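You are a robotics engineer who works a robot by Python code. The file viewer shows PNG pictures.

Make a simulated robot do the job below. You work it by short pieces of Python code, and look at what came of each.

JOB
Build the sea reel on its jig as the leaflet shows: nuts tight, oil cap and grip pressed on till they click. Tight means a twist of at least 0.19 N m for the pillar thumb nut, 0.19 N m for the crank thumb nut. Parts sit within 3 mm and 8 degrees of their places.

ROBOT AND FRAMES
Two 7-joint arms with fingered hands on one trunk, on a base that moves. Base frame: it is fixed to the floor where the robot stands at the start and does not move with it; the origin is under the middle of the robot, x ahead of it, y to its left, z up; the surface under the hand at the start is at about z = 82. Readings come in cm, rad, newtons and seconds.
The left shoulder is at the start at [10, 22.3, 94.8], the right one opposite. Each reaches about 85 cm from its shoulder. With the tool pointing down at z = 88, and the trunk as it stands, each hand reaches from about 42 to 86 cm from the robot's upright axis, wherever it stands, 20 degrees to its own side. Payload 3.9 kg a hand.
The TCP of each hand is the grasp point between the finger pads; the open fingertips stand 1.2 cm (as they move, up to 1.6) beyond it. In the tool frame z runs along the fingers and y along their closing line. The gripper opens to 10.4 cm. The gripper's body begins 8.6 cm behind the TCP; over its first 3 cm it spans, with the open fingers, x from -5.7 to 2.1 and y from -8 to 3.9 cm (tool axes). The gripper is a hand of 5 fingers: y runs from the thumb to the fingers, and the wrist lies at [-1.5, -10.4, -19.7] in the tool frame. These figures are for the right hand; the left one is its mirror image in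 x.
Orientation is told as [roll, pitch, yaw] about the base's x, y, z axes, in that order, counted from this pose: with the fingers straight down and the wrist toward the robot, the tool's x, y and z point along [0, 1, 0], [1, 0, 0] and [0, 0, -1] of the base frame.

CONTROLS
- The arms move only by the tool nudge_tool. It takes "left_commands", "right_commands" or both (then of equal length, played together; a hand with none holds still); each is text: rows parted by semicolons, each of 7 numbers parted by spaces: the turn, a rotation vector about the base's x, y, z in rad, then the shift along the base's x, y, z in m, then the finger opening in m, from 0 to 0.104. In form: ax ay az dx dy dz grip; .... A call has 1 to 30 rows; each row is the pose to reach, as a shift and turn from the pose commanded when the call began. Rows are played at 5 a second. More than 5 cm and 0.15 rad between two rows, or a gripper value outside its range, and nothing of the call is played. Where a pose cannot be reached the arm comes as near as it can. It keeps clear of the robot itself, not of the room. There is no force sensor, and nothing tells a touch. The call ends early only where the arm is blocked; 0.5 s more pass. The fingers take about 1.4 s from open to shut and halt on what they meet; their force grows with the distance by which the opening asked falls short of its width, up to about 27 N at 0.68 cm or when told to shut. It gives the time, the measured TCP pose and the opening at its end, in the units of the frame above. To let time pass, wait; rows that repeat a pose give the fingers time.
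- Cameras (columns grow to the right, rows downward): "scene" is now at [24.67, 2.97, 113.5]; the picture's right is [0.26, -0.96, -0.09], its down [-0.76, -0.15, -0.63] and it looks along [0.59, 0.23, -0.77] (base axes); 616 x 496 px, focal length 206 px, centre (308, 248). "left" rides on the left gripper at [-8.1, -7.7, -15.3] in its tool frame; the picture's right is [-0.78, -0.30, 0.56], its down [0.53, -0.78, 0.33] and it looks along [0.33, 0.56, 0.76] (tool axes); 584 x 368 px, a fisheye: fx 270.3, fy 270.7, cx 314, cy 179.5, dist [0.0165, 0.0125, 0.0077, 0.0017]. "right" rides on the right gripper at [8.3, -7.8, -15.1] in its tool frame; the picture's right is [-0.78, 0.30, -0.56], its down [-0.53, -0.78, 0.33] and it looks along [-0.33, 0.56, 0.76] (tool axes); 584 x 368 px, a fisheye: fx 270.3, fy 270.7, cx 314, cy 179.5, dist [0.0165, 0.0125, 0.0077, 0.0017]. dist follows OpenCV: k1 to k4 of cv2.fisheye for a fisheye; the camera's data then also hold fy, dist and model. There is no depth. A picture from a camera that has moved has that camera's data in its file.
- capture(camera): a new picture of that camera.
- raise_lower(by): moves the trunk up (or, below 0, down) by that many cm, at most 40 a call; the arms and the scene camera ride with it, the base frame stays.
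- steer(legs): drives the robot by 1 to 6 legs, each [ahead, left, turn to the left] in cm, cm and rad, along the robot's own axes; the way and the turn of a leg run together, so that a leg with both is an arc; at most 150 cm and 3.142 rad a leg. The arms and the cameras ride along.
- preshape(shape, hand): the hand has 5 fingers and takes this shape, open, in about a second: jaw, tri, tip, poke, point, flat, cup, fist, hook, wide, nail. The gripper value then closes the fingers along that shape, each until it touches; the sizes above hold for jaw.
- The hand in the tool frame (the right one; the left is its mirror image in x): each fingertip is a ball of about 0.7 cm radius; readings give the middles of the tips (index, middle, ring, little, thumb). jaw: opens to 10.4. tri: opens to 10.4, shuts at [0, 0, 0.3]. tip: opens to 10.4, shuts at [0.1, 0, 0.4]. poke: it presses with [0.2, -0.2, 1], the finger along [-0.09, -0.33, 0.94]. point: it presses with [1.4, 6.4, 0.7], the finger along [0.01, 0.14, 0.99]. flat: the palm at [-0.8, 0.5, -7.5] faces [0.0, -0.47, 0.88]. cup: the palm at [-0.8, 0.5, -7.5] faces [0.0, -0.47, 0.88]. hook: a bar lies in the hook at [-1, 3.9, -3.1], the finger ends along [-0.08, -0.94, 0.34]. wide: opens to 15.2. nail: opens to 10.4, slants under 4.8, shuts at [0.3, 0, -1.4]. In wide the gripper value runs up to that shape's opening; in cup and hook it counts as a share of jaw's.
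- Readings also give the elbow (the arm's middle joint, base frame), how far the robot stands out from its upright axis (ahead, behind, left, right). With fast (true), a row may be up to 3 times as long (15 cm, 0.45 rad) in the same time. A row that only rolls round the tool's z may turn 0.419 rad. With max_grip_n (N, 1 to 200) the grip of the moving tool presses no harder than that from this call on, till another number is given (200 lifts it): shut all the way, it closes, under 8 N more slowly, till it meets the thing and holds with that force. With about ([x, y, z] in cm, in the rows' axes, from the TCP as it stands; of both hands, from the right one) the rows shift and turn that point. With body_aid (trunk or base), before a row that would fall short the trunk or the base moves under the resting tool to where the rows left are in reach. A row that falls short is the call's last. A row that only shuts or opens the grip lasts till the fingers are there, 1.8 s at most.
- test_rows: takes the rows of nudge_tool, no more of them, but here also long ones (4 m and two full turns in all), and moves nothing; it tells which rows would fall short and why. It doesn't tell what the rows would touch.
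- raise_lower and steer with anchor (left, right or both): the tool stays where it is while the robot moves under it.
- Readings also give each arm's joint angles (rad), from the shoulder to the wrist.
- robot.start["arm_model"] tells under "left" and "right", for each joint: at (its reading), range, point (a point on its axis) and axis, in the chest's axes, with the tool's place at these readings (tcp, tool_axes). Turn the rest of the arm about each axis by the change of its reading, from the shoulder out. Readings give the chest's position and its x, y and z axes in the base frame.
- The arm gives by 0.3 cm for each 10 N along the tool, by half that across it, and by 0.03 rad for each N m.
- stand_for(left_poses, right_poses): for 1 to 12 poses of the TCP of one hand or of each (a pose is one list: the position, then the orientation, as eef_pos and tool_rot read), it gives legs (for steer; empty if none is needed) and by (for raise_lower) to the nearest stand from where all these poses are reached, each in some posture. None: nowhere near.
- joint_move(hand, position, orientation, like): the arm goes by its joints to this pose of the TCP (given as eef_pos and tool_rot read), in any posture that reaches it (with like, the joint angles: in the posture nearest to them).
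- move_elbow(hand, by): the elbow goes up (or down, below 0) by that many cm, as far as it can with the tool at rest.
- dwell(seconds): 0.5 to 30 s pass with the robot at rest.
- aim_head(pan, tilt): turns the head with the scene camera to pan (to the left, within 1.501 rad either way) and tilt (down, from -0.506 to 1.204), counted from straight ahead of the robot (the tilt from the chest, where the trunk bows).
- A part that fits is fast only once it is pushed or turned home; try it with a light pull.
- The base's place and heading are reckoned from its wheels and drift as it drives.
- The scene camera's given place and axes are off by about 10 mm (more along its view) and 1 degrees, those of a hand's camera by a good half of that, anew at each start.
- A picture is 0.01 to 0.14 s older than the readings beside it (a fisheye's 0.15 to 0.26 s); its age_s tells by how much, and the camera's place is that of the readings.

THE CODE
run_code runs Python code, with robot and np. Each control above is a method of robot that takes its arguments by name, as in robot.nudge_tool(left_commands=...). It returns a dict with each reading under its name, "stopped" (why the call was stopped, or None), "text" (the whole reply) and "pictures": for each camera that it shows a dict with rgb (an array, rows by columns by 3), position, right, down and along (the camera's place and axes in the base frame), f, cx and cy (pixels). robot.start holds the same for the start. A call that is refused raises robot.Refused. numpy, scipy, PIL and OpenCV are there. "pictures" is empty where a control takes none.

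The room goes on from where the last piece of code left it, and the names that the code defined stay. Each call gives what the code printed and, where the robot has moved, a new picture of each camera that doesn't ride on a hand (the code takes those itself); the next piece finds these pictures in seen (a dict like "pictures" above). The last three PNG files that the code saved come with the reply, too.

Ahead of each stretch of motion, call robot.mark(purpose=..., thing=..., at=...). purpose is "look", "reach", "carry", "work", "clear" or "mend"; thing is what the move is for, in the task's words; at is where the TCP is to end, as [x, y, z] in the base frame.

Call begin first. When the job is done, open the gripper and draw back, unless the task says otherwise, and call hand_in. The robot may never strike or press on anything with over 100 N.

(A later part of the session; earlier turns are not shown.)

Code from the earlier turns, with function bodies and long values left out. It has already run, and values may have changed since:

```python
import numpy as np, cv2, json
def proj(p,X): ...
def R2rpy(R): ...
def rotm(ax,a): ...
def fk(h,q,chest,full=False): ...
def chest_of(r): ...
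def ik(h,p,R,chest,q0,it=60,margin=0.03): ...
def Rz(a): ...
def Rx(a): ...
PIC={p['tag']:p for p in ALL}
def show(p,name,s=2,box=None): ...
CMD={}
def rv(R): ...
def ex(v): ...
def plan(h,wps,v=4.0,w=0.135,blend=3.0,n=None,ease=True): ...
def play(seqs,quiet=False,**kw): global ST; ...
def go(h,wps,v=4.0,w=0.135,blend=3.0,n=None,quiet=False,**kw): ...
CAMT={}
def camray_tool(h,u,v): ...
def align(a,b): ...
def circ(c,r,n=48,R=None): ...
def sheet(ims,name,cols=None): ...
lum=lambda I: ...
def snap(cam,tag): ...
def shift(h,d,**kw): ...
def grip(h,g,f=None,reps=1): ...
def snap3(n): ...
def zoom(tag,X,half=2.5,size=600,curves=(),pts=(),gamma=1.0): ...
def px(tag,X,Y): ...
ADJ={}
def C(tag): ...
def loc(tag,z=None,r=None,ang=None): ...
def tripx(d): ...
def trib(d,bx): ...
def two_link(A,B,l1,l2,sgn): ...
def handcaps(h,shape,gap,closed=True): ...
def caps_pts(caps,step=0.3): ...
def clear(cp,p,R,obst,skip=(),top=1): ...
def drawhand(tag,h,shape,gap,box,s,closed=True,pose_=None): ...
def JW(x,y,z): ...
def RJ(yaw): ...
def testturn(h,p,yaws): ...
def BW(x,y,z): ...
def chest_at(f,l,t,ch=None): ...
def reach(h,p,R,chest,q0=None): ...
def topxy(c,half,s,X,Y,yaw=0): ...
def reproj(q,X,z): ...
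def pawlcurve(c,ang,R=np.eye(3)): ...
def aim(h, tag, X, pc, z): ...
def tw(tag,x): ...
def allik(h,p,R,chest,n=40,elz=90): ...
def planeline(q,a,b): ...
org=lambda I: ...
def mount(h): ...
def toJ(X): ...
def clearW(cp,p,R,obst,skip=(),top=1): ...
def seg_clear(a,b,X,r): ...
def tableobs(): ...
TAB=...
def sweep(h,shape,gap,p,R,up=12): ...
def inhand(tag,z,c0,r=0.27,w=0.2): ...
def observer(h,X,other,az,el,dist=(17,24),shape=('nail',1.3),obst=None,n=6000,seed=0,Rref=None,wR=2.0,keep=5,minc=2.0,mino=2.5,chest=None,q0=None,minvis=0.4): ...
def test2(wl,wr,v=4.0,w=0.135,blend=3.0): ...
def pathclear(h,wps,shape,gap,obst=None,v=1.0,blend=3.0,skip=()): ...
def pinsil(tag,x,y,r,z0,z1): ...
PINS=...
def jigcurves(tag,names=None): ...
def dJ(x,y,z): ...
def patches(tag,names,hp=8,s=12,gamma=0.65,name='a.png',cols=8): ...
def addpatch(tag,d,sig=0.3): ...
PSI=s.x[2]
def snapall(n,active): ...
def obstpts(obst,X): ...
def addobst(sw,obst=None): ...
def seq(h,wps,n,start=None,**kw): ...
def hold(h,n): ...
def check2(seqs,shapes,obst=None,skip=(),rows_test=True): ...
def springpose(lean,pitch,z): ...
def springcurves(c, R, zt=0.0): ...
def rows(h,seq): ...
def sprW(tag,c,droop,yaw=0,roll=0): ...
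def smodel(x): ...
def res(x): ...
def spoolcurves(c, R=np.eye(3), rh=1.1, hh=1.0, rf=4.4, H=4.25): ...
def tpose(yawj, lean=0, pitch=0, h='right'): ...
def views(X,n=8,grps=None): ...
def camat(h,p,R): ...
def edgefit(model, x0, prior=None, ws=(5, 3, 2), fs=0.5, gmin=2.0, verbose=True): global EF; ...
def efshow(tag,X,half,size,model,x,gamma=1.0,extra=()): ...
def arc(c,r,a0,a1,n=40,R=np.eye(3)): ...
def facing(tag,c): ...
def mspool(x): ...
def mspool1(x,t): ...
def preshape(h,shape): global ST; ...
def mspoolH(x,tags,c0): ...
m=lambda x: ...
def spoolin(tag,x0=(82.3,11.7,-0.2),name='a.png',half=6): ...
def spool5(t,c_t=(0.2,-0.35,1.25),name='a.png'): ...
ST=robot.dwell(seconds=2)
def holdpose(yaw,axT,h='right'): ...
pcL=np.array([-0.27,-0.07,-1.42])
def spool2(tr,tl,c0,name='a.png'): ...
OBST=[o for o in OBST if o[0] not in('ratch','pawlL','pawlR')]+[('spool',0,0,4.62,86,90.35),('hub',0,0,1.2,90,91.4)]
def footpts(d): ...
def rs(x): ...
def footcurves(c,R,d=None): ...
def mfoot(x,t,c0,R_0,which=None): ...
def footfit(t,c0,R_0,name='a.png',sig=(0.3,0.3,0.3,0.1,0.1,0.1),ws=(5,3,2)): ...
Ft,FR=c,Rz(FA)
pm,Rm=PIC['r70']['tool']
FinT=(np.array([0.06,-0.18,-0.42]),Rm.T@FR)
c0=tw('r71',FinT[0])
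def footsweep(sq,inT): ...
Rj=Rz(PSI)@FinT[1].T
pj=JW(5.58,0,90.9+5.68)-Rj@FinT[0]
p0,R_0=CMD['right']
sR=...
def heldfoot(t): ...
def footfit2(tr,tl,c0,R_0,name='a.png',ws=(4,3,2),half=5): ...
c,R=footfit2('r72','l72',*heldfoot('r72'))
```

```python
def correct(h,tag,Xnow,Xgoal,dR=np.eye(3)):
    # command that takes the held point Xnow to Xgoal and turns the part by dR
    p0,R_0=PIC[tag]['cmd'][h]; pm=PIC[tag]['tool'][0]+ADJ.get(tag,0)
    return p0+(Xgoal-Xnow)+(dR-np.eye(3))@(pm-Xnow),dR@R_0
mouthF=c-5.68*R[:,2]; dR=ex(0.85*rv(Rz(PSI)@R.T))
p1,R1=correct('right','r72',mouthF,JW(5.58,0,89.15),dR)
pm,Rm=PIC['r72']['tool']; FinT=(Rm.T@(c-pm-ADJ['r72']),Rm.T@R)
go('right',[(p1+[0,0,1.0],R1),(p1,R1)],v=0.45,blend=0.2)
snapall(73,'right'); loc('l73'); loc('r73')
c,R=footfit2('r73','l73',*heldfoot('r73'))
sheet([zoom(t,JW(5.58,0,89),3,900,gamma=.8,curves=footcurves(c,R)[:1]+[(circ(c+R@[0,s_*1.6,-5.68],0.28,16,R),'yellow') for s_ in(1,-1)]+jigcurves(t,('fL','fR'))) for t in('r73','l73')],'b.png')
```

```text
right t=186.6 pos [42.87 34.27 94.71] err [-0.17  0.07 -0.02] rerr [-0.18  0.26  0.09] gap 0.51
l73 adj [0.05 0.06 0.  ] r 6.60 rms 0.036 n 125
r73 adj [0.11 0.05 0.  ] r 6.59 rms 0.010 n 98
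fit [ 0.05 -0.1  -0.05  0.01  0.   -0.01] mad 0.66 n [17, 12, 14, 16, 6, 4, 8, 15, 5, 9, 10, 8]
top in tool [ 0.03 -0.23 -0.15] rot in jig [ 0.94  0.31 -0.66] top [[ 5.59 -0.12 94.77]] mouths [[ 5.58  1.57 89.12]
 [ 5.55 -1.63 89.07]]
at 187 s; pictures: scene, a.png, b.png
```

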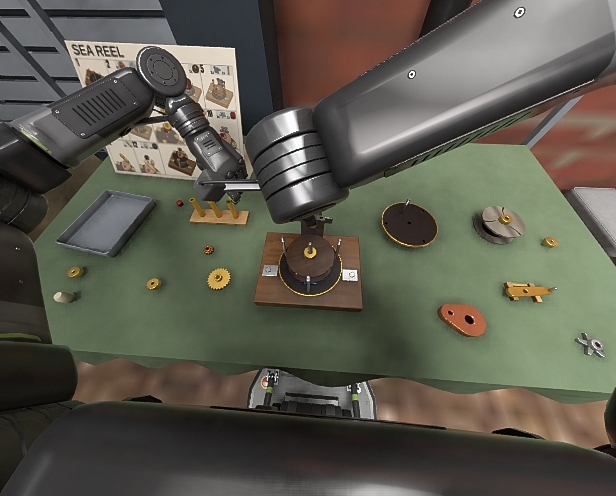

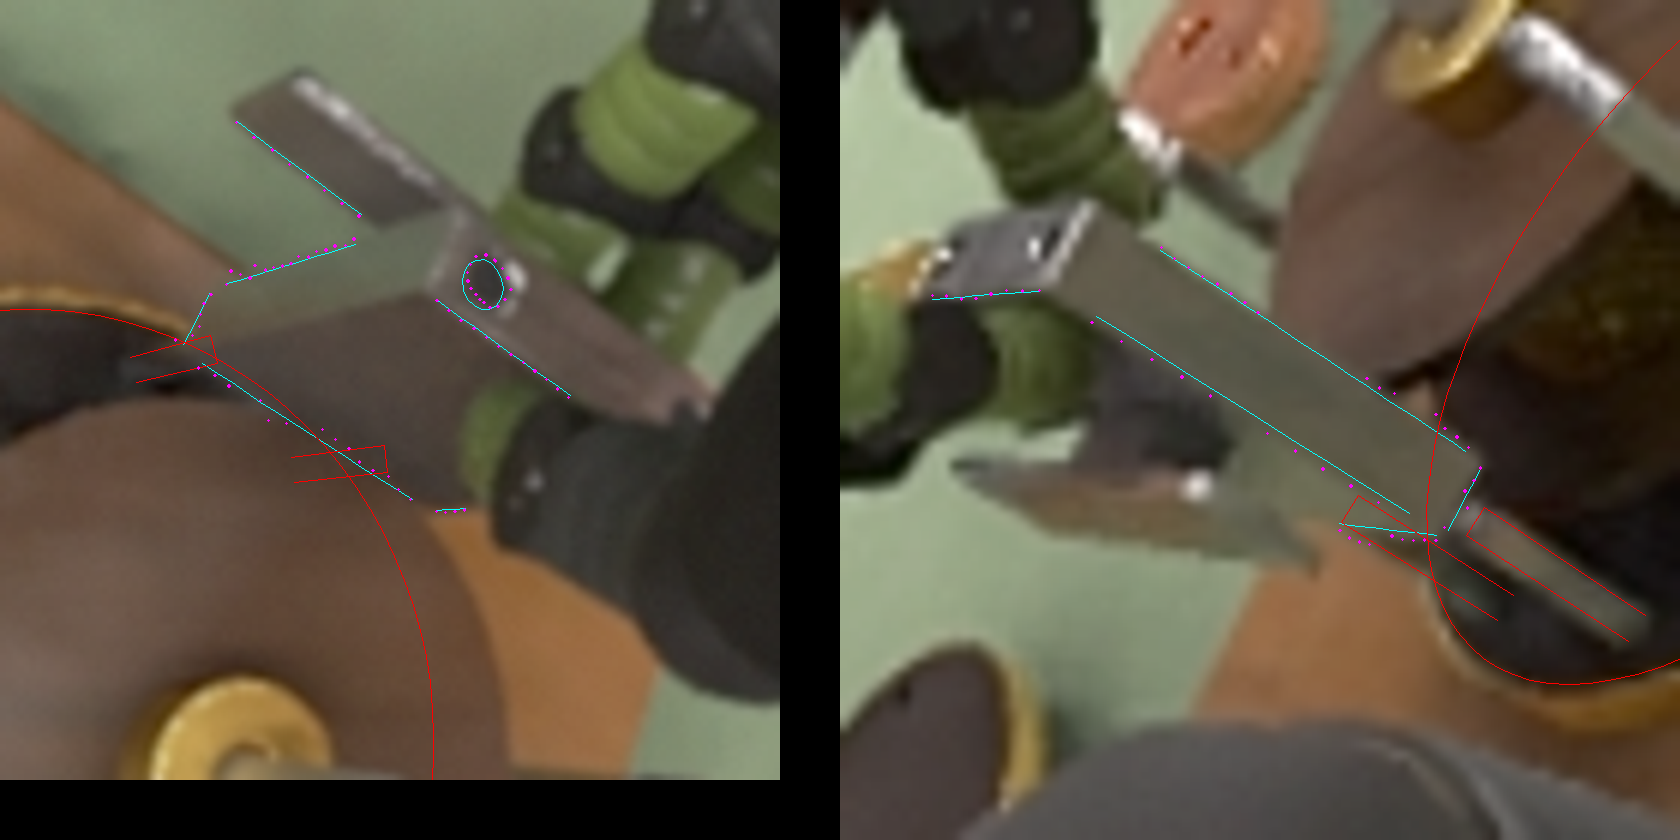

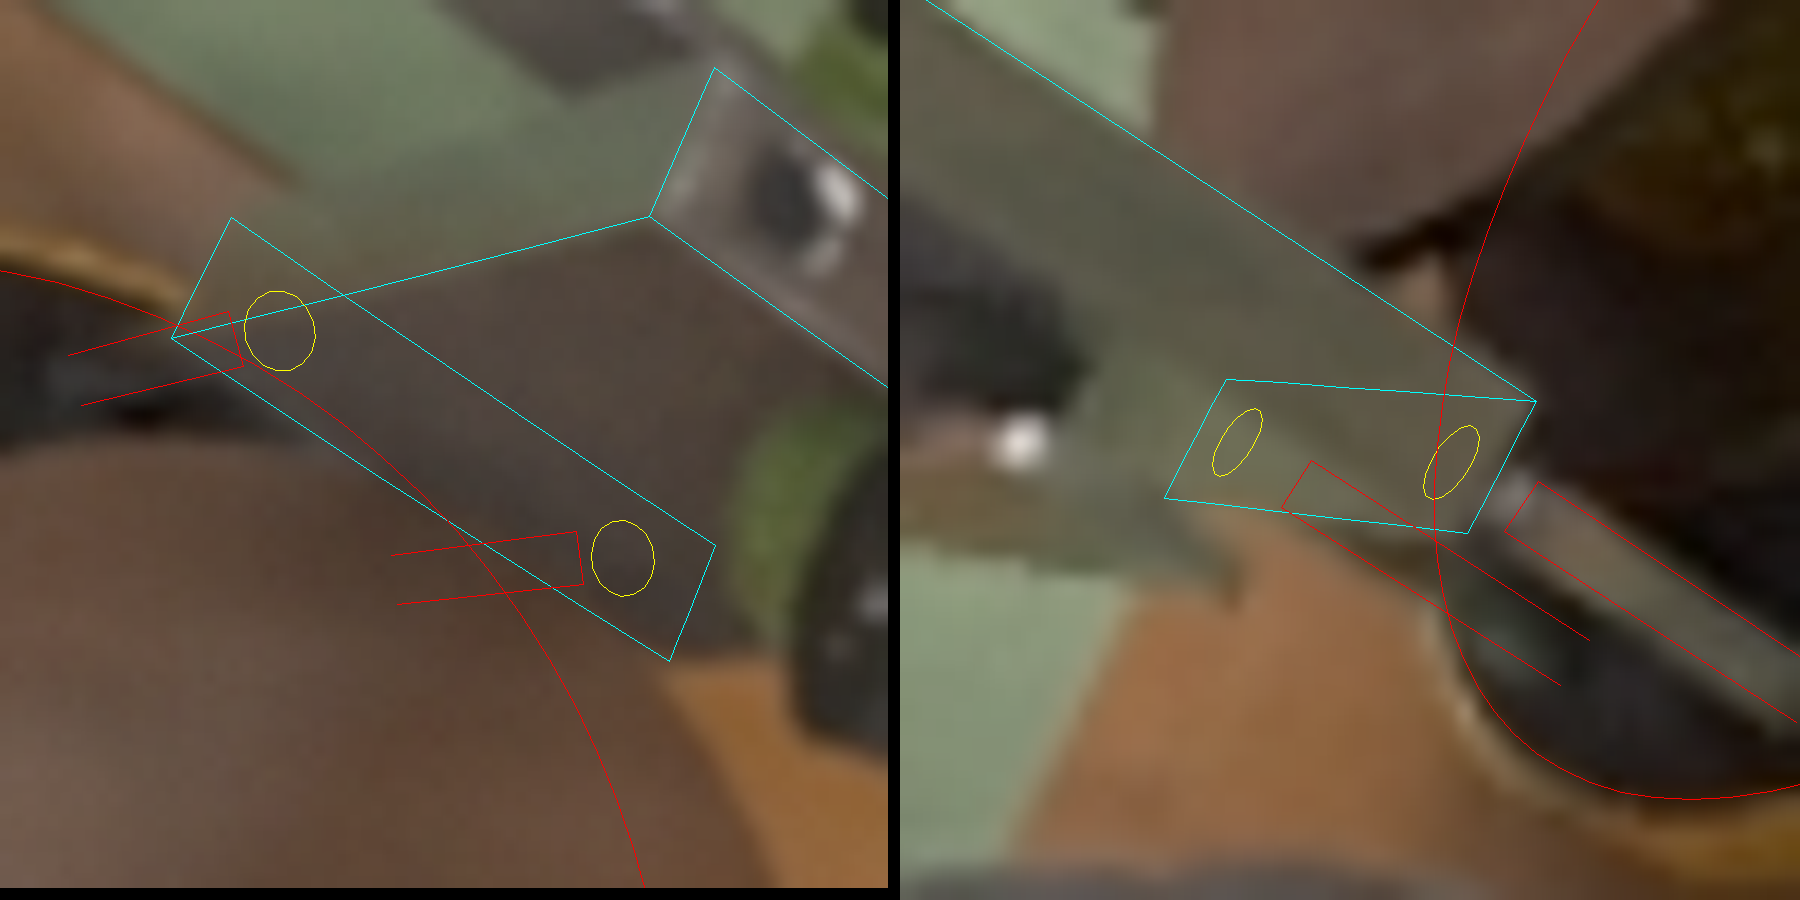

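```python
pm,Rm=PIC['r73']['tool']; FinT=(Rm.T@(c-pm-ADJ['r73']),Rm.T@R)
shift('right',[0,0.02,-1.2],v=0.3)
print(ST['right_fingertips'])
snapall(74,'right'); loc('l74'); loc('r74')
c,R=footfit2('r74','l74',*heldfoot('r74'))
```

```text
right t=188.1 pos [43.01 34.22 93.47] err [-0.03  0.   -0.06] rerr [-0.18  0.26  0.09] gap 0.55
[[0.87, 0.93, 0.42], [-0.83, 0.78, 0.45], [-2.47, -0.43, -6.5], [-3.74, -0.6, -7.11], [0.12, -1.16, 0.32]]
l74 adj [0.04 0.05 0.  ] r 6.60 rms 0.033 n 127
r74 adj [0.09 0.09 0.  ] r 6.61 rms 0.018 n 124
fit [ 0.02 -0.07 -0.04  0.01  0.01 -0.01] mad 0.56 n [17, 12, 10, 11, 6, 2, 8, 17, 5, 8, 10, 8]
top in tool [-0.03 -0.22 -0.1 ] rot in jig [ 1.77  0.75 -1.43] top [[ 5.64 -0.15 93.59]] mouths [[ 5.61  1.63 87.97]
 [ 5.53 -1.57 87.87]]
at 188 s; pictures: scene, a.png
```

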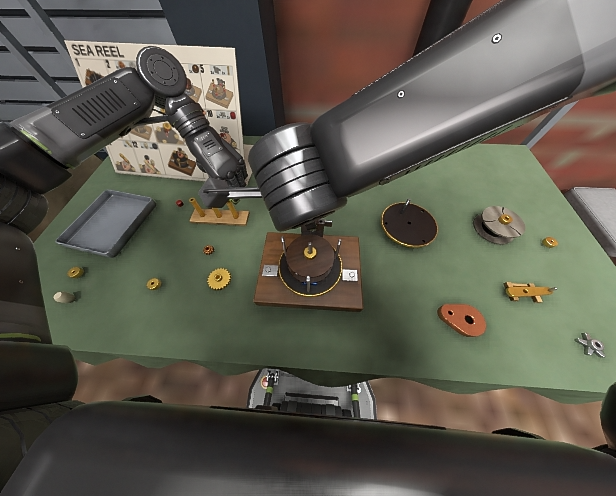

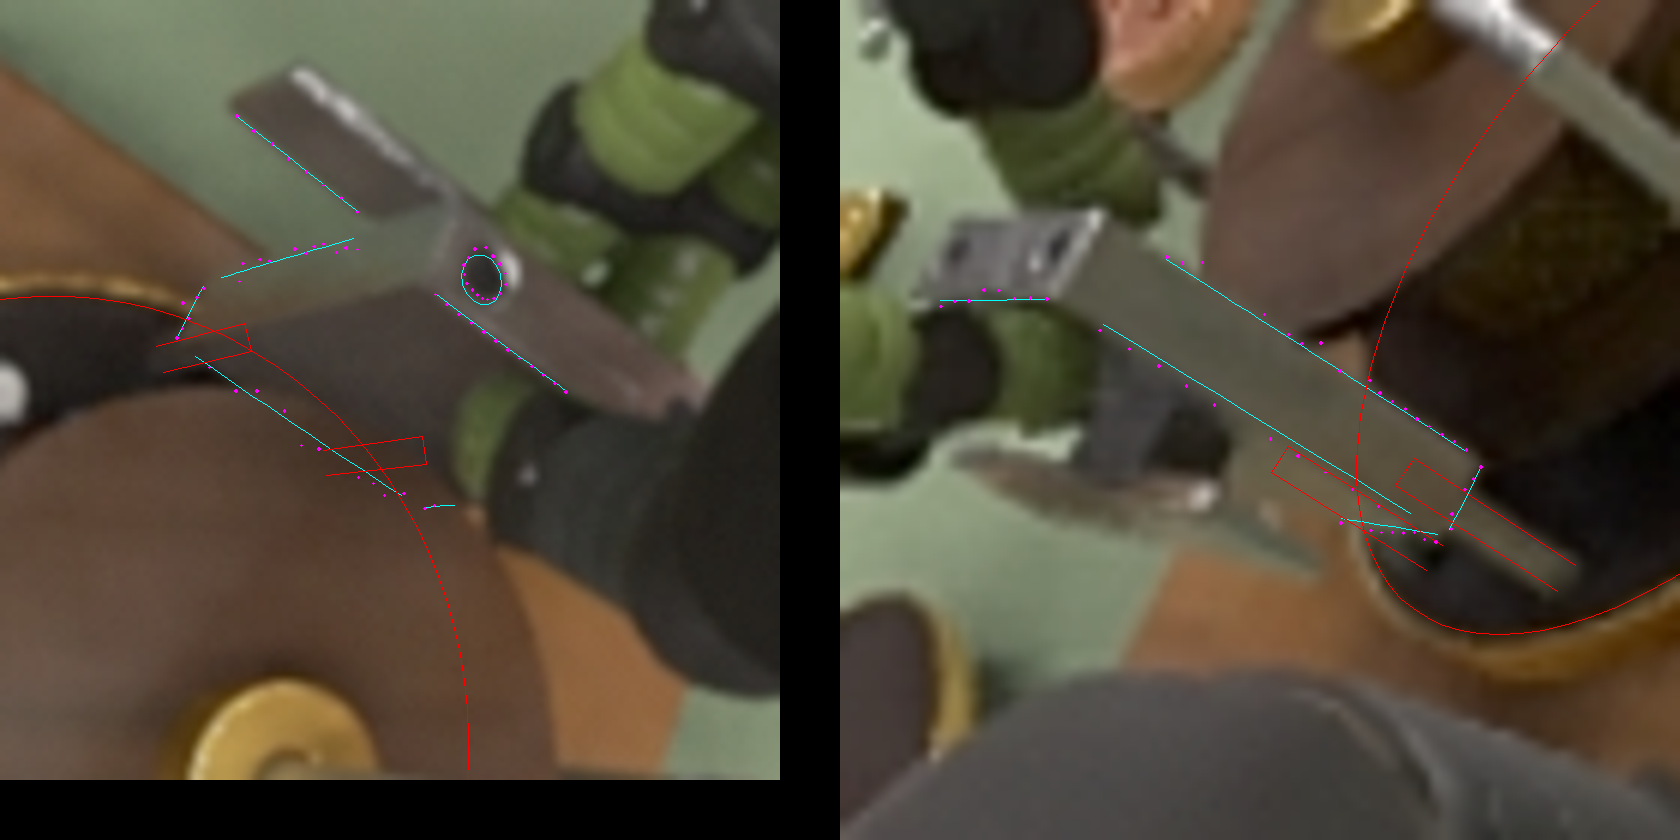

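```python
shift('right',Rz(PSI)@np.array([-0.03,0.08,-1.85]),v=0.5)
robot.mark(purpose='clear',thing='foot',at=list(map(float,CMD['right'][0]+[0,0,5])))
grip('right',2.4)
snapall(75,'right'); loc('l75'); loc('r75')
c,R=JW(5.58,0,85.7+5.68),Rz(PSI)
sheet([zoom(t,JW(5.58,0,89),5,900,gamma=.8,curves=footcurves(c,R)) for t in('r75','l75')],'b.png')
c,R=footfit2('r75','l75',c,R)
```

```text
right t=189.4 pos [42.84 34.38 91.62] err [-0.16  0.09 -0.06] rerr [-0.18  0.26  0.2 ] gap 0.51
right t=191.0 pos [42.83 34.37 91.64] err [-0.17  0.08 -0.04] rerr [-0.2   0.37  0.09] gap 3.01
tips [0.77, 1.91, 0.42] [-0.07, -2.52, 0.26]
l75 adj [0.05 0.05 0.  ] r 6.58 rms 0.050 n 112
r75 adj [0.12 0.02 0.  ] r 6.60 rms 0.024 n 127
fit [-0.07 -0.    0.05  0.01 -0.01  0.  ] mad 0.59 n [17, 12, 12, 16, 6, 1, 2, 22, 5, 8, 6, 7]
top in tool [ 0.09 -0.32  0.1 ] rot in jig [ 0.79 -0.65  0.14] top [[ 5.51  0.01 91.43]] mouths [[ 5.57  1.69 85.77]
 [ 5.58 -1.51 85.73]]
at 191 s; pictures: scene, b.png, a.png
```

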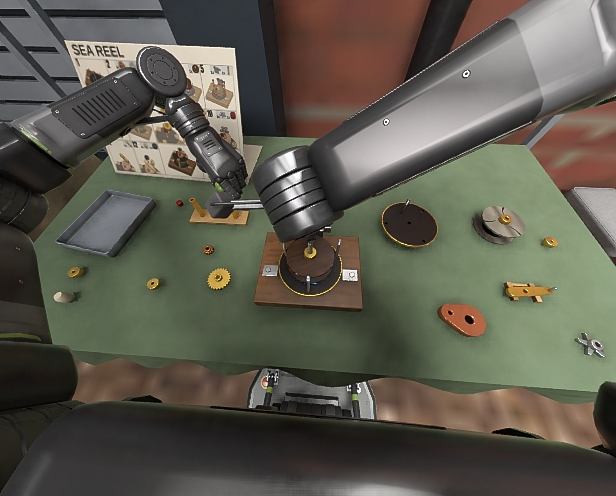

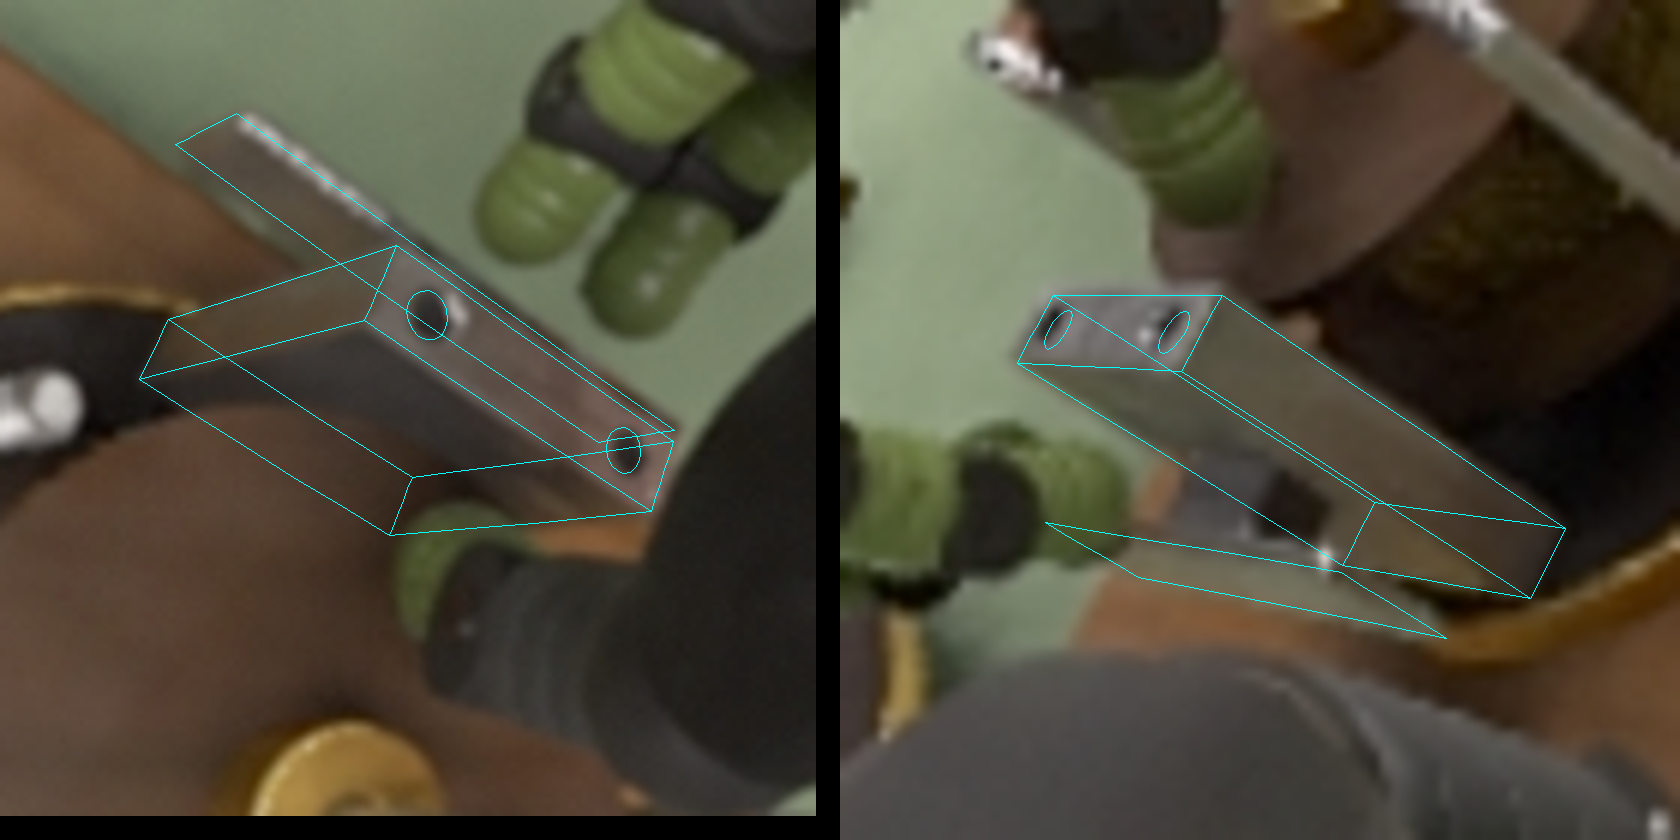

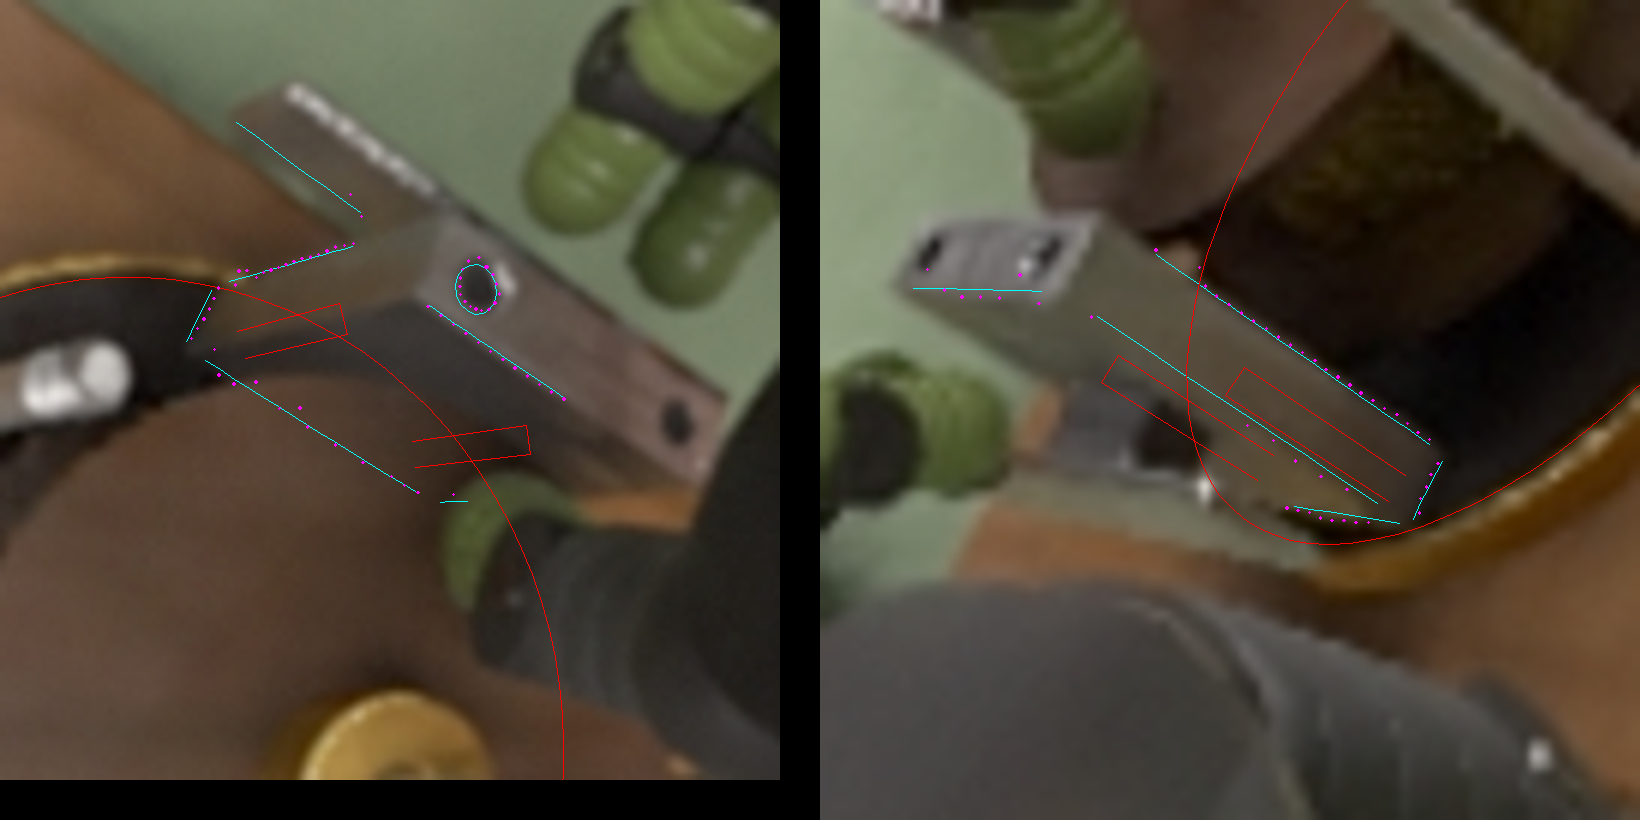

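```python
OBST=[o for o in OBST if o[0] not in('fL','fR')]+[('foot',5.58,y_,0.6,85,91.45) for y_ in(-1.8,-0.9,0,0.9,1.8)]+[('blade',7.55,y_,0.3,87.5,89.3) for y_ in np.linspace(-3.8,3.8,9)]
TAB.pop('foot',None)
Xt=np.array([55,12,84.5])
v=views(Xt,45); print(v)
seen_=[]; 
for d,t in v:
    if all(np.linalg.norm(C(t)['position']-C(u)['position'])>2 for u in seen_): seen_.append(t)
print(seen_)
sheet([zoom(t,Xt,9,480) for t in seen_[:12]],'a.png',4)
```

```text
[(31.7, 'r29'), (38.5, 'r15'), (38.5, 'r17'), (38.5, 'r4'), (38.6, 'r16'), (43.0, 'r75'), (43.1, 'l17'), (43.4, 'l16'), (43.7, 's0'), (43.9, 'r74'), (44.0, 'l44'), (44.1, 'l38'), (44.1, 'l43'), (44.1, 'l45'), (44.1, 'l46'), (44.1, 'l47'), (44.1, 'l48'), (44.1, 'l50'), (44.1, 'l53'), (44.1, 'l54'), (44.1, 'l55'), (44.1, 'l60'), (44.1, 'l61'), (44.2, 'l35'), (44.2, 'l36'), (44.2, 'l37'), (44.2, 'l39'), (44.2, 'l40'), (44.2, 'l42'), (44.5, 'r73'), (44.8, 'l15'), (45.5, 'r72'), (46.0, 'r19'), (46.5, 'r18'), (47.4, 's1'), (48.1, 's15'), (48.1, 's17'), (48.2, 's16'), (48.3, 'r0'), (48.3, 's4'), (48.5, 's6'), (48.7, 'l18'), (48.7, 's2'), (52.1, 's19'), (52.8, 'l0')]
['r29', 'r15', 'r75', 'l17', 's0', 'l44', 'r73', 'l15', 'r19', 'r18', 's1', 's15', 'r0', 'l18', 's19', 'l0']
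at 191 s; pictures: a.png
```

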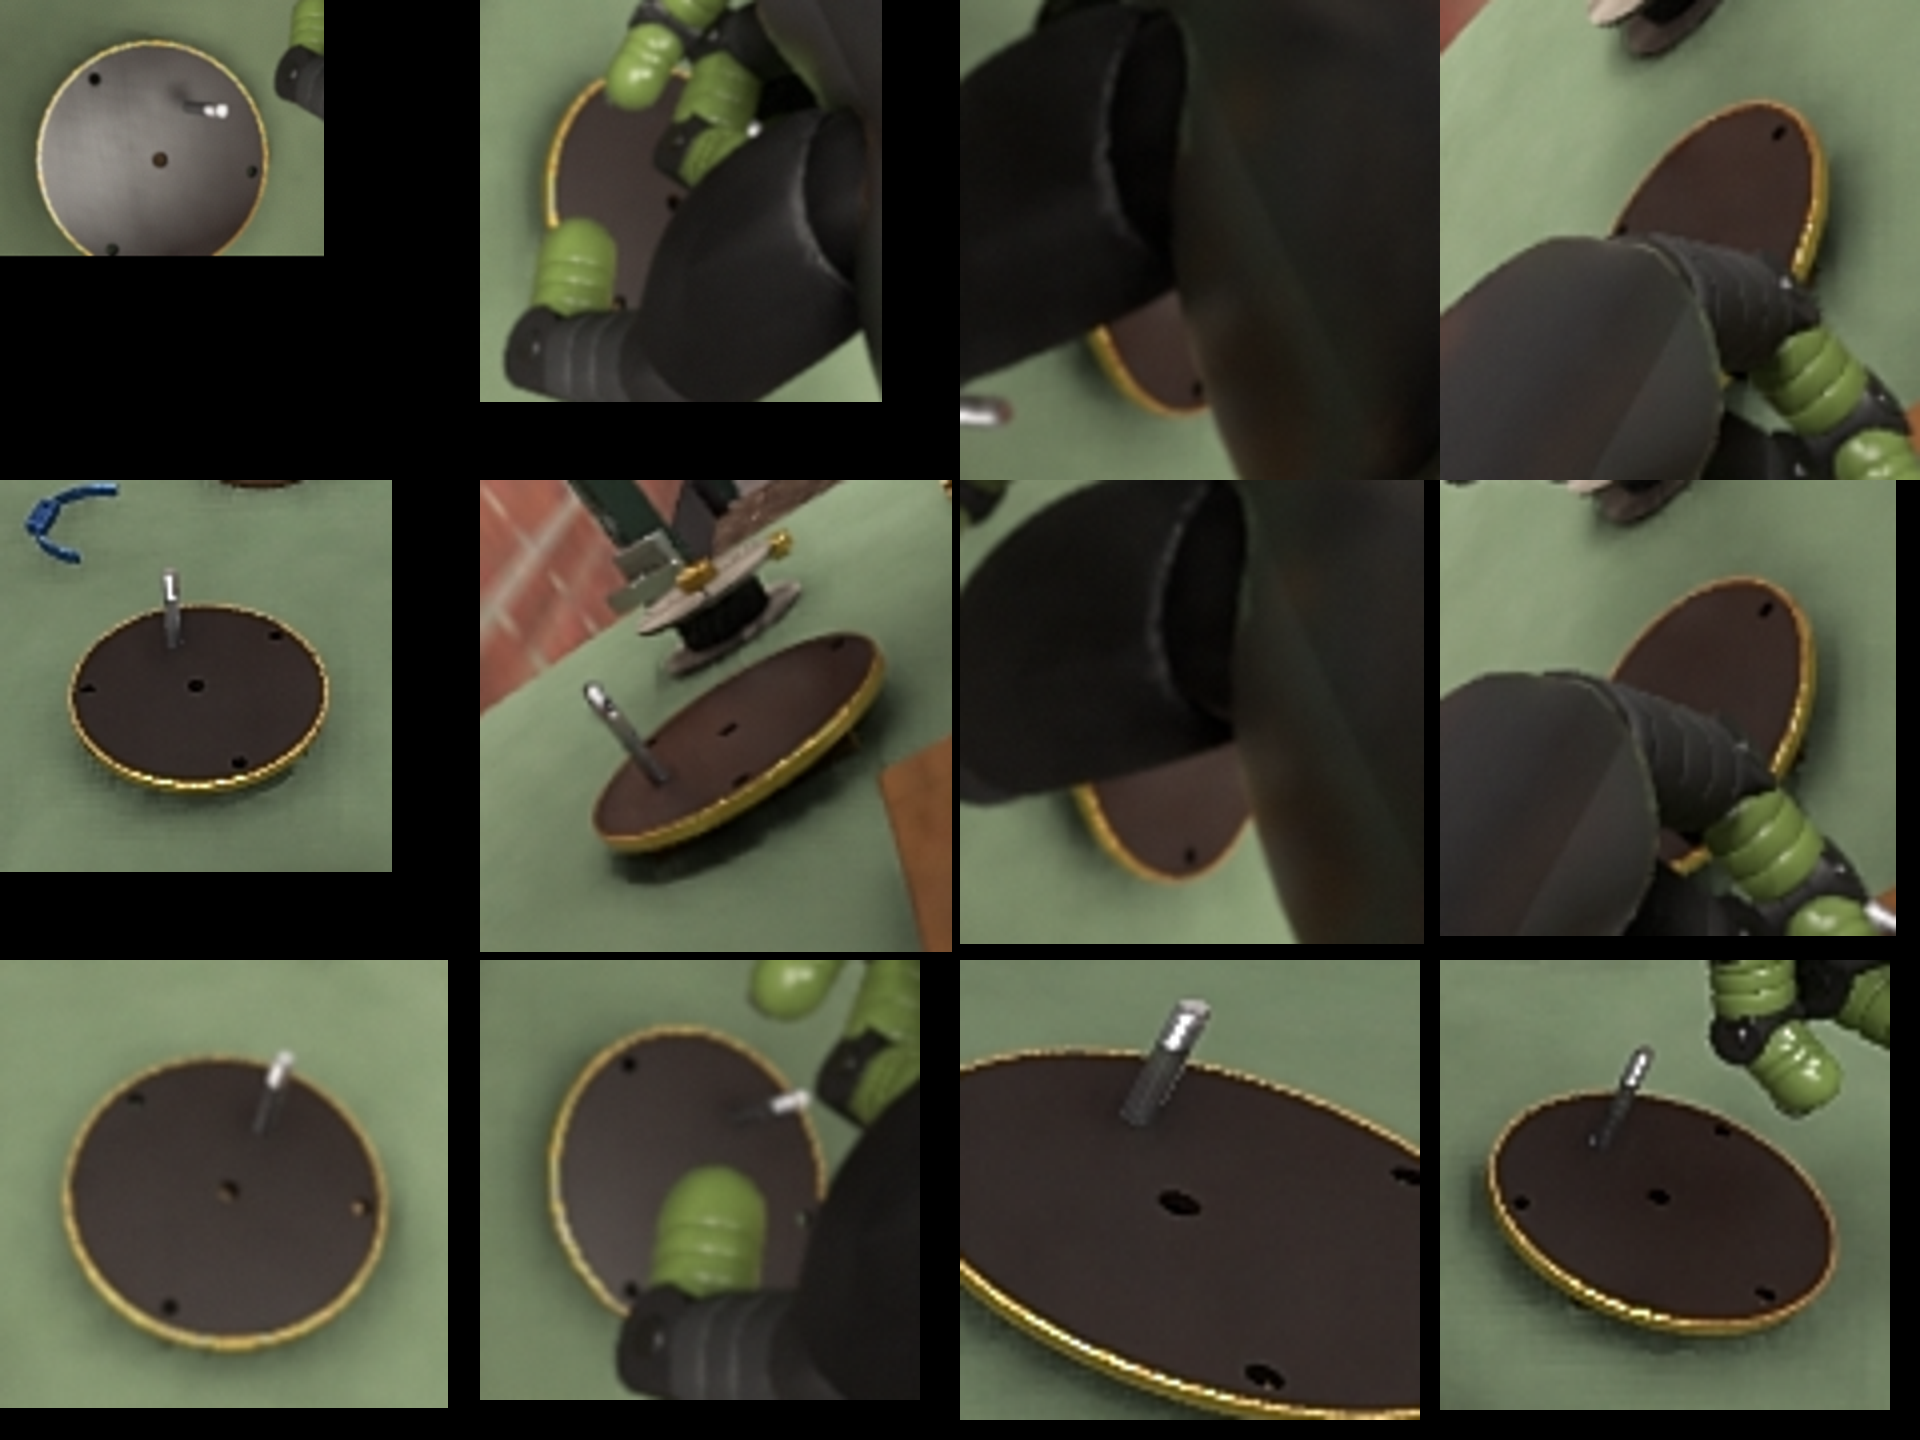

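```python
STUD={'stL':(1.98,5.45),'stR':(1.98,-5.45),'stF':(-5.8,0)}
for k,(sx,sy) in STUD.items():
    out=[]
    for yaw in range(-140,11,10):
        R=tpose(yaw,0,h='left'); p=JW(sx,sy,91.55)-R@pcL
        out.append((yaw,min(clearW(caps_pts(handcaps('left','nail',g)),p,R,OBST,skip=(k,))[0] for g in (1.2,2.4))))
    print(k,out)
def sil(t,c,ax,r,s0,s1,n=14):
    v=np.cross(ax,C(t)['position']-c); v/=np.linalg.norm(v); L=c+np.linspace(s0,s1,n)[:,None]*ax
    return [L+r*v,L-r*v]
PP=[]
for t in ('l75',):
  for P_ in ([47.75,55.85,88.7],[47.0,60.3,88.7],[46.25,64.75,88.7]):
    def m(x):
        c=np.r_[x[:2],x[2]]; a=facing(t,c)
        return [(t,arc(c,x[3],a+80,a+280,24),None,0),(t,arc(c,x[4],0,350,24),lum,1),(t,arc(np.r_[x[:2],82.85],x[3],a-60,a+60,14),None,0)]
    x=edgefit(m,P_+[.65,.32],prior=lambda x:[(x[2]-88.7)/0.1],ws=(4,2)); PP.append(x)
sheet([efshow('l75',np.array([47.2,59,86]),7,1000,m,x)],'a.png')
```

```text
stL [(-140, (0.5, 'spool', 'itip')), (-130, (0.5, 'spool', 'itip')), (-120, (0.16, 'spindle', 'iprox')), (-110, (-0.35, 'spindle', 'iprox')), (-100, (-0.1, 'spindle', 'iprox')), (-90, (0.5, 'spool', 'itip')), (-80, (0.5, 'spool', 'itip')), (-70, (0.5, 'spool', 'itip')), (-60, (0.51, 'spool', 'itip')), (-50, (0.41, 'foot', 'imid')), (-40, (0.42, 'foot', 'imid')), (-30, (0.7, 'foot', 'imid')), (-20, (1.01, 'spool', 'ttip')), (-10, (0.84, 'spool', 'ttip')), (0, (0.68, 'spool', 'ttip')), (10, (0.53, 'spool', 'ttip'))]
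stR [(-140, (0.05, 'foot', 'tprox')), (-130, (-0.04, 'foot', 'tprox')), (-120, (0.18, 'foot', 'tprox')), (-110, (0.44, 'spool', 'ttip')), (-100, (0.44, 'spool', 'ttip')), (-90, (0.44, 'spool', 'ttip')), (-80, (0.21, 'hub', 'tprox')), (-70, (0.03, 'hub', 'tprox')), (-60, (0.09, 'hub', 'tprox')), (-50, (0.4, 'hub', 'tprox')), (-40, (0.44, 'spool', 'ttip')), (-30, (0.44, 'spool', 'ttip')), (-20, (0.45, 'spool', 'ttip')), (-10, (0.53, 'spool', 'ttip')), (0, (0.69, 'spool', 'ttip')), (10, (0.86, 'spool', 'ttip'))]
stF [(-140, (0.44, 'spool', 'ttip')), (-130, (0.45, 'spool', 'ttip')), (-120, (0.53, 'spool', 'ttip')), (-110, (0.69, 'spool', 'ttip')), (-100, (0.86, 'spool', 'ttip')), (-90, (0.79, 'spindle', 'lmid')), (-80, (0.32, 'spindle', 'lprox')), (-70, (-0.24, 'spindle', 'lprox')), (-60, (-0.12, 'spindle', 'lprox')), (-50, (0.51, 'spool', 'itip')), (-40, (0.5, 'spool', 'itip')), (-30, (0.5, 'spool', 'itip')), (-20, (0.5, 'spool', 'itip')), (-10, (0.16, 'spindle', 'iprox')), (0, (-0.35, 'spindle', 'iprox')), (10, (-0.1, 'spindle', 'iprox'))]
fit [47.73 56.08 88.69  0.69  0.34] mad 0.21 n [24, 24, 14]
fit [47.   60.52 88.65  0.7   0.34] mad 0.16 n [24, 24, 14]
fit [46.35 64.79 88.68  0.5   0.15] mad 0.38 n [17, 12, 11]
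at 191 s; pictures: a.png
```

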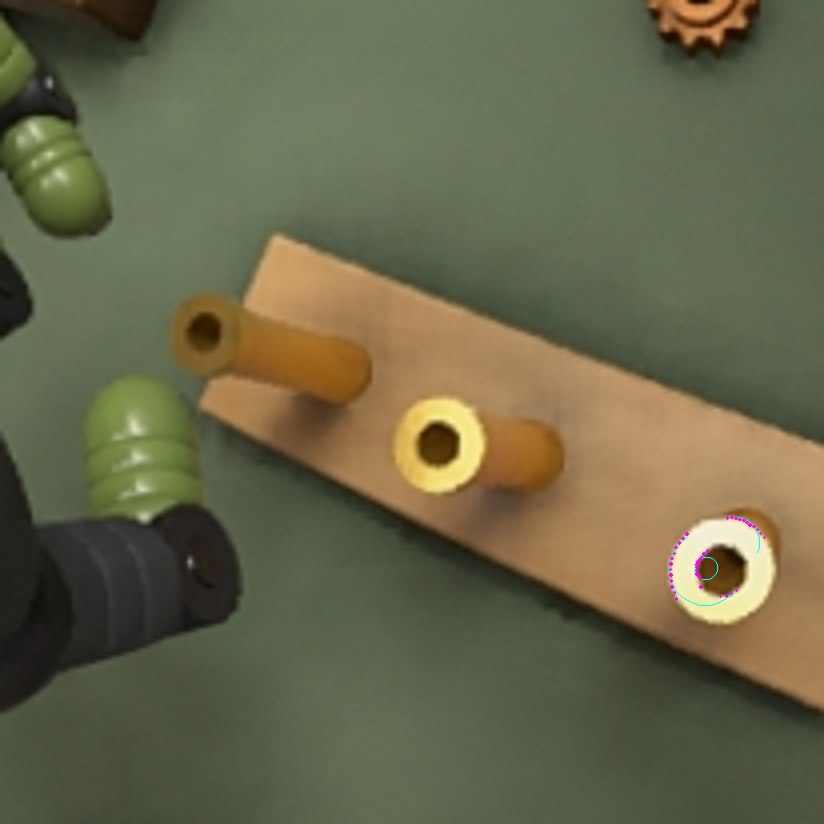

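```python
PY={'stR':-100,'stF':-105,'stL':-80}
sw=[sweep('left','nail',2.4,JW(*STUD[k],91.55)-tpose(y,0,h='left')@pcL,tpose(y,0,h='left'),up=8) for k,y in PY.items()]
Wall=np.vstack([s_[0] for s_ in sw]); Rall=np.concatenate([s_[1] for s_ in sw])
def obs2(h,targets,other,az,el,dist,X,Rref,shape,n=8000,seed=0,keep=5,minc=2.0,mino=3.0,wR=3.0,occl=None,mg=25,pref=None,wp=0.0):
    rg=np.random.default_rng(seed); tm,Rm=mount(h); cp=caps_pts(handcaps(h,*shape),1.2); obst=OBST+tableobs()
    own=np.array([k not in('cam','wrist') for k in cp[2]]); chest=chest_of(ST); head=chest[0]+chest[1]@np.array([9,0,22.]); res=[]; why={}
    def no(k): why[k]=why.get(k,0)+1
    for k in range(n):
        a=np.radians(rg.uniform(*az))+PSI; e=np.radians(rg.uniform(*el)); D=rg.uniform(*dist)
        u=np.array([np.cos(a)*np.cos(e),np.sin(a)*np.cos(e),np.sin(e)]); o=X+u*D
        pu,pv=rg.uniform(45,540),rg.uniform(45,323)
        if np.hypot(pu-314,pv-179.5)>265: continue
        dt=Rm@CAMT[h][1].T@camray_tool(h,pu,pv)
        R=rotm(u,rg.uniform(-1.0,1.0))@align(Rref@dt,-u)@Rref; p=o-R@tm
        uv=proj(camat(h,p,R),targets)
        if (uv<mg).any() or (uv[:,0]>584-mg).any() or (uv[:,1]>368-mg).any() or (np.hypot(*(uv-[314,179.5]).T)>290).any(): no('fov'); continue
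        W=p+cp[0]@R.T
        if min(seg_clear(o+0.1*(T-o),T,W[own],cp[1][own]) for T in targets)<1.2: no('own'); continue
        if occl is not None and min(seg_clear(T+1.2*(o-T)/np.linalg.norm(o-T),o,*oc) for T,oc in occl)<0.3: no('vis'); continue
        c=clearW(cp,p,R,obst)[0]
        if c[0]<minc: no('obst'); continue
        if (np.linalg.norm(W-head,axis=1)-cp[1]).min()<13: no('head'); continue
        Wc=(W-chest[0])@chest[1]
        if ((Wc[:,0]-cp[1]<16)&(np.abs(Wc[:,1])<20)&(Wc[:,2]>-18)).any(): no('chest'); continue
        dmin=(np.linalg.norm(W[:,None]-other[0][None],axis=2)-cp[1][:,None]-other[1][None]).min()
        if dmin<mino: no('other'); continue
        res.append((D+wR*np.linalg.norm(rv(R@Rref.T))*3-min(dmin,5)*0.5+(wp*np.linalg.norm(p-pref) if pref is not None else 0),p,R,dict(az=round(np.degrees(a-PSI)),el=round(np.degrees(e)),D=round(D,1),px=(round(pu),round(pv)),c=c,dmin=round(float(dmin),1),rot=round(np.degrees(np.linalg.norm(rv(R@Rref.T)))))))
    res.sort(key=lambda r:r[0]); out=[]; print(why,len(res))
    for r in res[:80]:
        q,e=ik(h,r[1],r[2],chest,ST[h+'_joint angles'],it=80,margin=0.12); el_=fk(h,q,chest,True)[2][3]
        if e<0.05 and el_[2]>94: out.append(r[1:]); print(r[1],R2rpy(r[2]),r[3],q,el_)
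        if len(out)>=keep: break
    return out
T_=np.array([JW(*STUD[k],z) for k in STUD for z in (92,96)]+[JW(0,0,86),JW(0,-6,86)])
ob=obs2('right',T_,(Wall,Rall),(-110,-30),(15,38),(19,27),JW(0,0,93),tpose(25,0),('tri',3),n=9000,pref=np.array([57,14,92.]),wp=0.3)
```

```text
{'fov': 4378, 'obst': 873, 'own': 3037, 'other': 248} 198
[47.38 22.73 89.68] [ 0.58 -0.28  0.59] {'az': -96, 'el': 30, 'D': 22.3, 'px': (115, 160), 'c': (2.39, 'plate', 'lprox'), 'dmin': 4.6, 'rot': 37} [ 2.17  1.13 -2.28  2.32  0.68 -0.22  1.54] [ 32.17 -22.02 112.17]
[47.35 19.95 92.01] [ 0.49 -0.25  0.65] {'az': -96, 'el': 34, 'D': 25.4, 'px': (121, 149), 'c': (3.84, 'plate', 'mtip'), 'dmin': 5.0, 'rot': 32} [ 2.44  1.16 -2.45  2.31  1.43 -0.25  0.81] [ 29.65 -22.95 114.96]
[48.64 18.08 91.72] [ 0.43 -0.21  0.76] {'az': -91, 'el': 32, 'D': 26.9, 'px': (117, 118), 'c': (2.38, 'plate', 'mtip'), 'dmin': 7.0, 'rot': 30} [ 2.42  1.17 -2.4   2.21  1.95 -0.36  0.22] [ 29.67 -23.   114.74]
[52.05 21.13 93.54] [ 0.25 -0.34  1.03] {'az': -86, 'el': 33, 'D': 26.2, 'px': (113, 108), 'c': (3.44, 'plate', 'ttip'), 'dmin': 6.9, 'rot': 36} [ 2.21  1.08 -2.13  2.06  2.16 -0.4  -0.24] [ 33.17 -20.89 113.74]
[46.56 18.93 91.44] [0.56 0.03 0.61] {'az': -86, 'el': 38, 'D': 26.1, 'px': (122, 148), 'c': (2.71, 'plate', 'mtip'), 'dmin': 5.9, 'rot': 32} [ 2.3   1.15 -2.22  2.21  1.84 -0.56  0.64] [ 30.99 -22.4  113.95]
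at 191 s; pictures: none, as the robot has not moved
```

```python
po,Ro,_=ob[3]
p0,R_0=CMD['right']
s1=plan('right',[(p0+[0,0,3.0],R_0,2.4)],v=1.5,ease=False)
sR=s1+seq('right',[(p0+[2.5,-3,5.0],ex(0.2*rv(Ro@R_0.T))@R_0,3.0),(po,Ro,5.0)],None,start=s1[-1],v=3.5,w=0.12,blend=2)
P1=np.array([47.73,56.08,88.69])
tgt=aim('left','l75',P1,pcL,88.69-0.75-1.42); print(tgt,CMD['left'][0])
sL=plan('left',[(np.r_[tgt[:2],89.0],None,2.5),(tgt,None,2.5)],v=0.9,blend=0.3)
sL=hold('left',max(0,len(sR)-len(sL)))+sL
check2({'left':sL,'right':sR},{'left':('nail',2.5),'right':('tri',2.4)},skip=('p1',))
robot.mark(purpose='reach',thing='pillar',at=list(map(float,tgt)))
play({'left':sL,'right':sR})
print(ST['right_joint angles'],ST['left_fingertips'])
snapall(76,'left')
def pillarfit(t,c0,ax0=np.array([0,0,1.]),t2=None,name='a.png',sig=(.3,.3,.1,.05,.05),ws=(4,2),half=4.5,extra=()):
    def m(x):
        c=c0+x[:3]; R=ex(np.r_[x[3:5],0])@align(np.array([0,0,1.]),ax0); a=facing(t,c); ax=R[:,2]
        out=[(t,arc(c,0.34,0,350,24,R),lum,1),(t,arc(c-5.8*ax,0.69,a-70,a+70,16,R),None,0)]+[(t,L,None,0) for L in sil(t,c,ax,0.6,-5.0,-2.4,10)]
        if t2:
            a=facing(t2,c); out+=[(t2,arc(c-5.8*ax,0.69,a-70,a+70,12,R),None,0)]+[(t2,L,None,0) for L in sil(t2,c,ax,0.6,-5.0,-1.8,14)]
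        return out
    x=edgefit(m,np.zeros(5),prior=lambda x:x/np.array(sig),ws=ws,gmin=1.5)
    c=c0+x[:3]; ax=ex(np.r_[x[3:5],0])@ax0; pm,Rm=PIC[t]['tool']
    print('top in tool',Rm.T@(c-pm-ADJ.get(t,0)),'axis in tool',np.round(Rm.T@ax,3),'| jig: top',toJ(c),'mouth',toJ(c-5.8*ax))
    if name: sheet([efshow(u,c-3.5*ax,half,900,m,x,extra=(jigcurves(u,extra) if extra else ())) for u in (t,t2) if u],name)
    return c,ax
c,ax=pillarfit('l76',P1,sig=(.3,.3,.1,.003,.003))
show(PIC['r76'],'b.png',2)
```

```text
[47.78 55.9  86.52] [47.95 55.65 89.88]
12 rows {'left': (0.85, 'p2', 'ttip', 10), 'right': (0.41, 'foot', 'ttip', 0), 'both': (13.7, 0)}
every row is in reach
left t=194.7 pos [47.88 55.88 86.47] err [ 0.1  -0.02 -0.05] rerr [-0.02  0.08  0.13] gap 2.56
right t=194.7 pos [52.05 21.15 93.55] err [-0.    0.02  0.01] rerr [-0.24  0.26  0.06] gap 4.95
[2.072, 1.115, -1.957, 2.063, 2.046, -0.473, -0.157] [[-0.21, 1.98, -1.43], [0.98, -0.46, -4.75], [2.47, -0.68, -5.58], [3.61, -0.84, -6.23], [-0.22, -2.12, -1.48]]
fit [ 0.12  0.07 -0.01  0.   -0.  ] mad 0.24 n [24, 16, 10, 8]
top in tool [-0.28 -0.22 -2.19] axis in tool [-0.  0. -1.] | jig: top [[14.13 20.63 88.68]] mouth [[14.14 20.64 82.88]]
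at 195 s; pictures: scene, a.png, b.png
```

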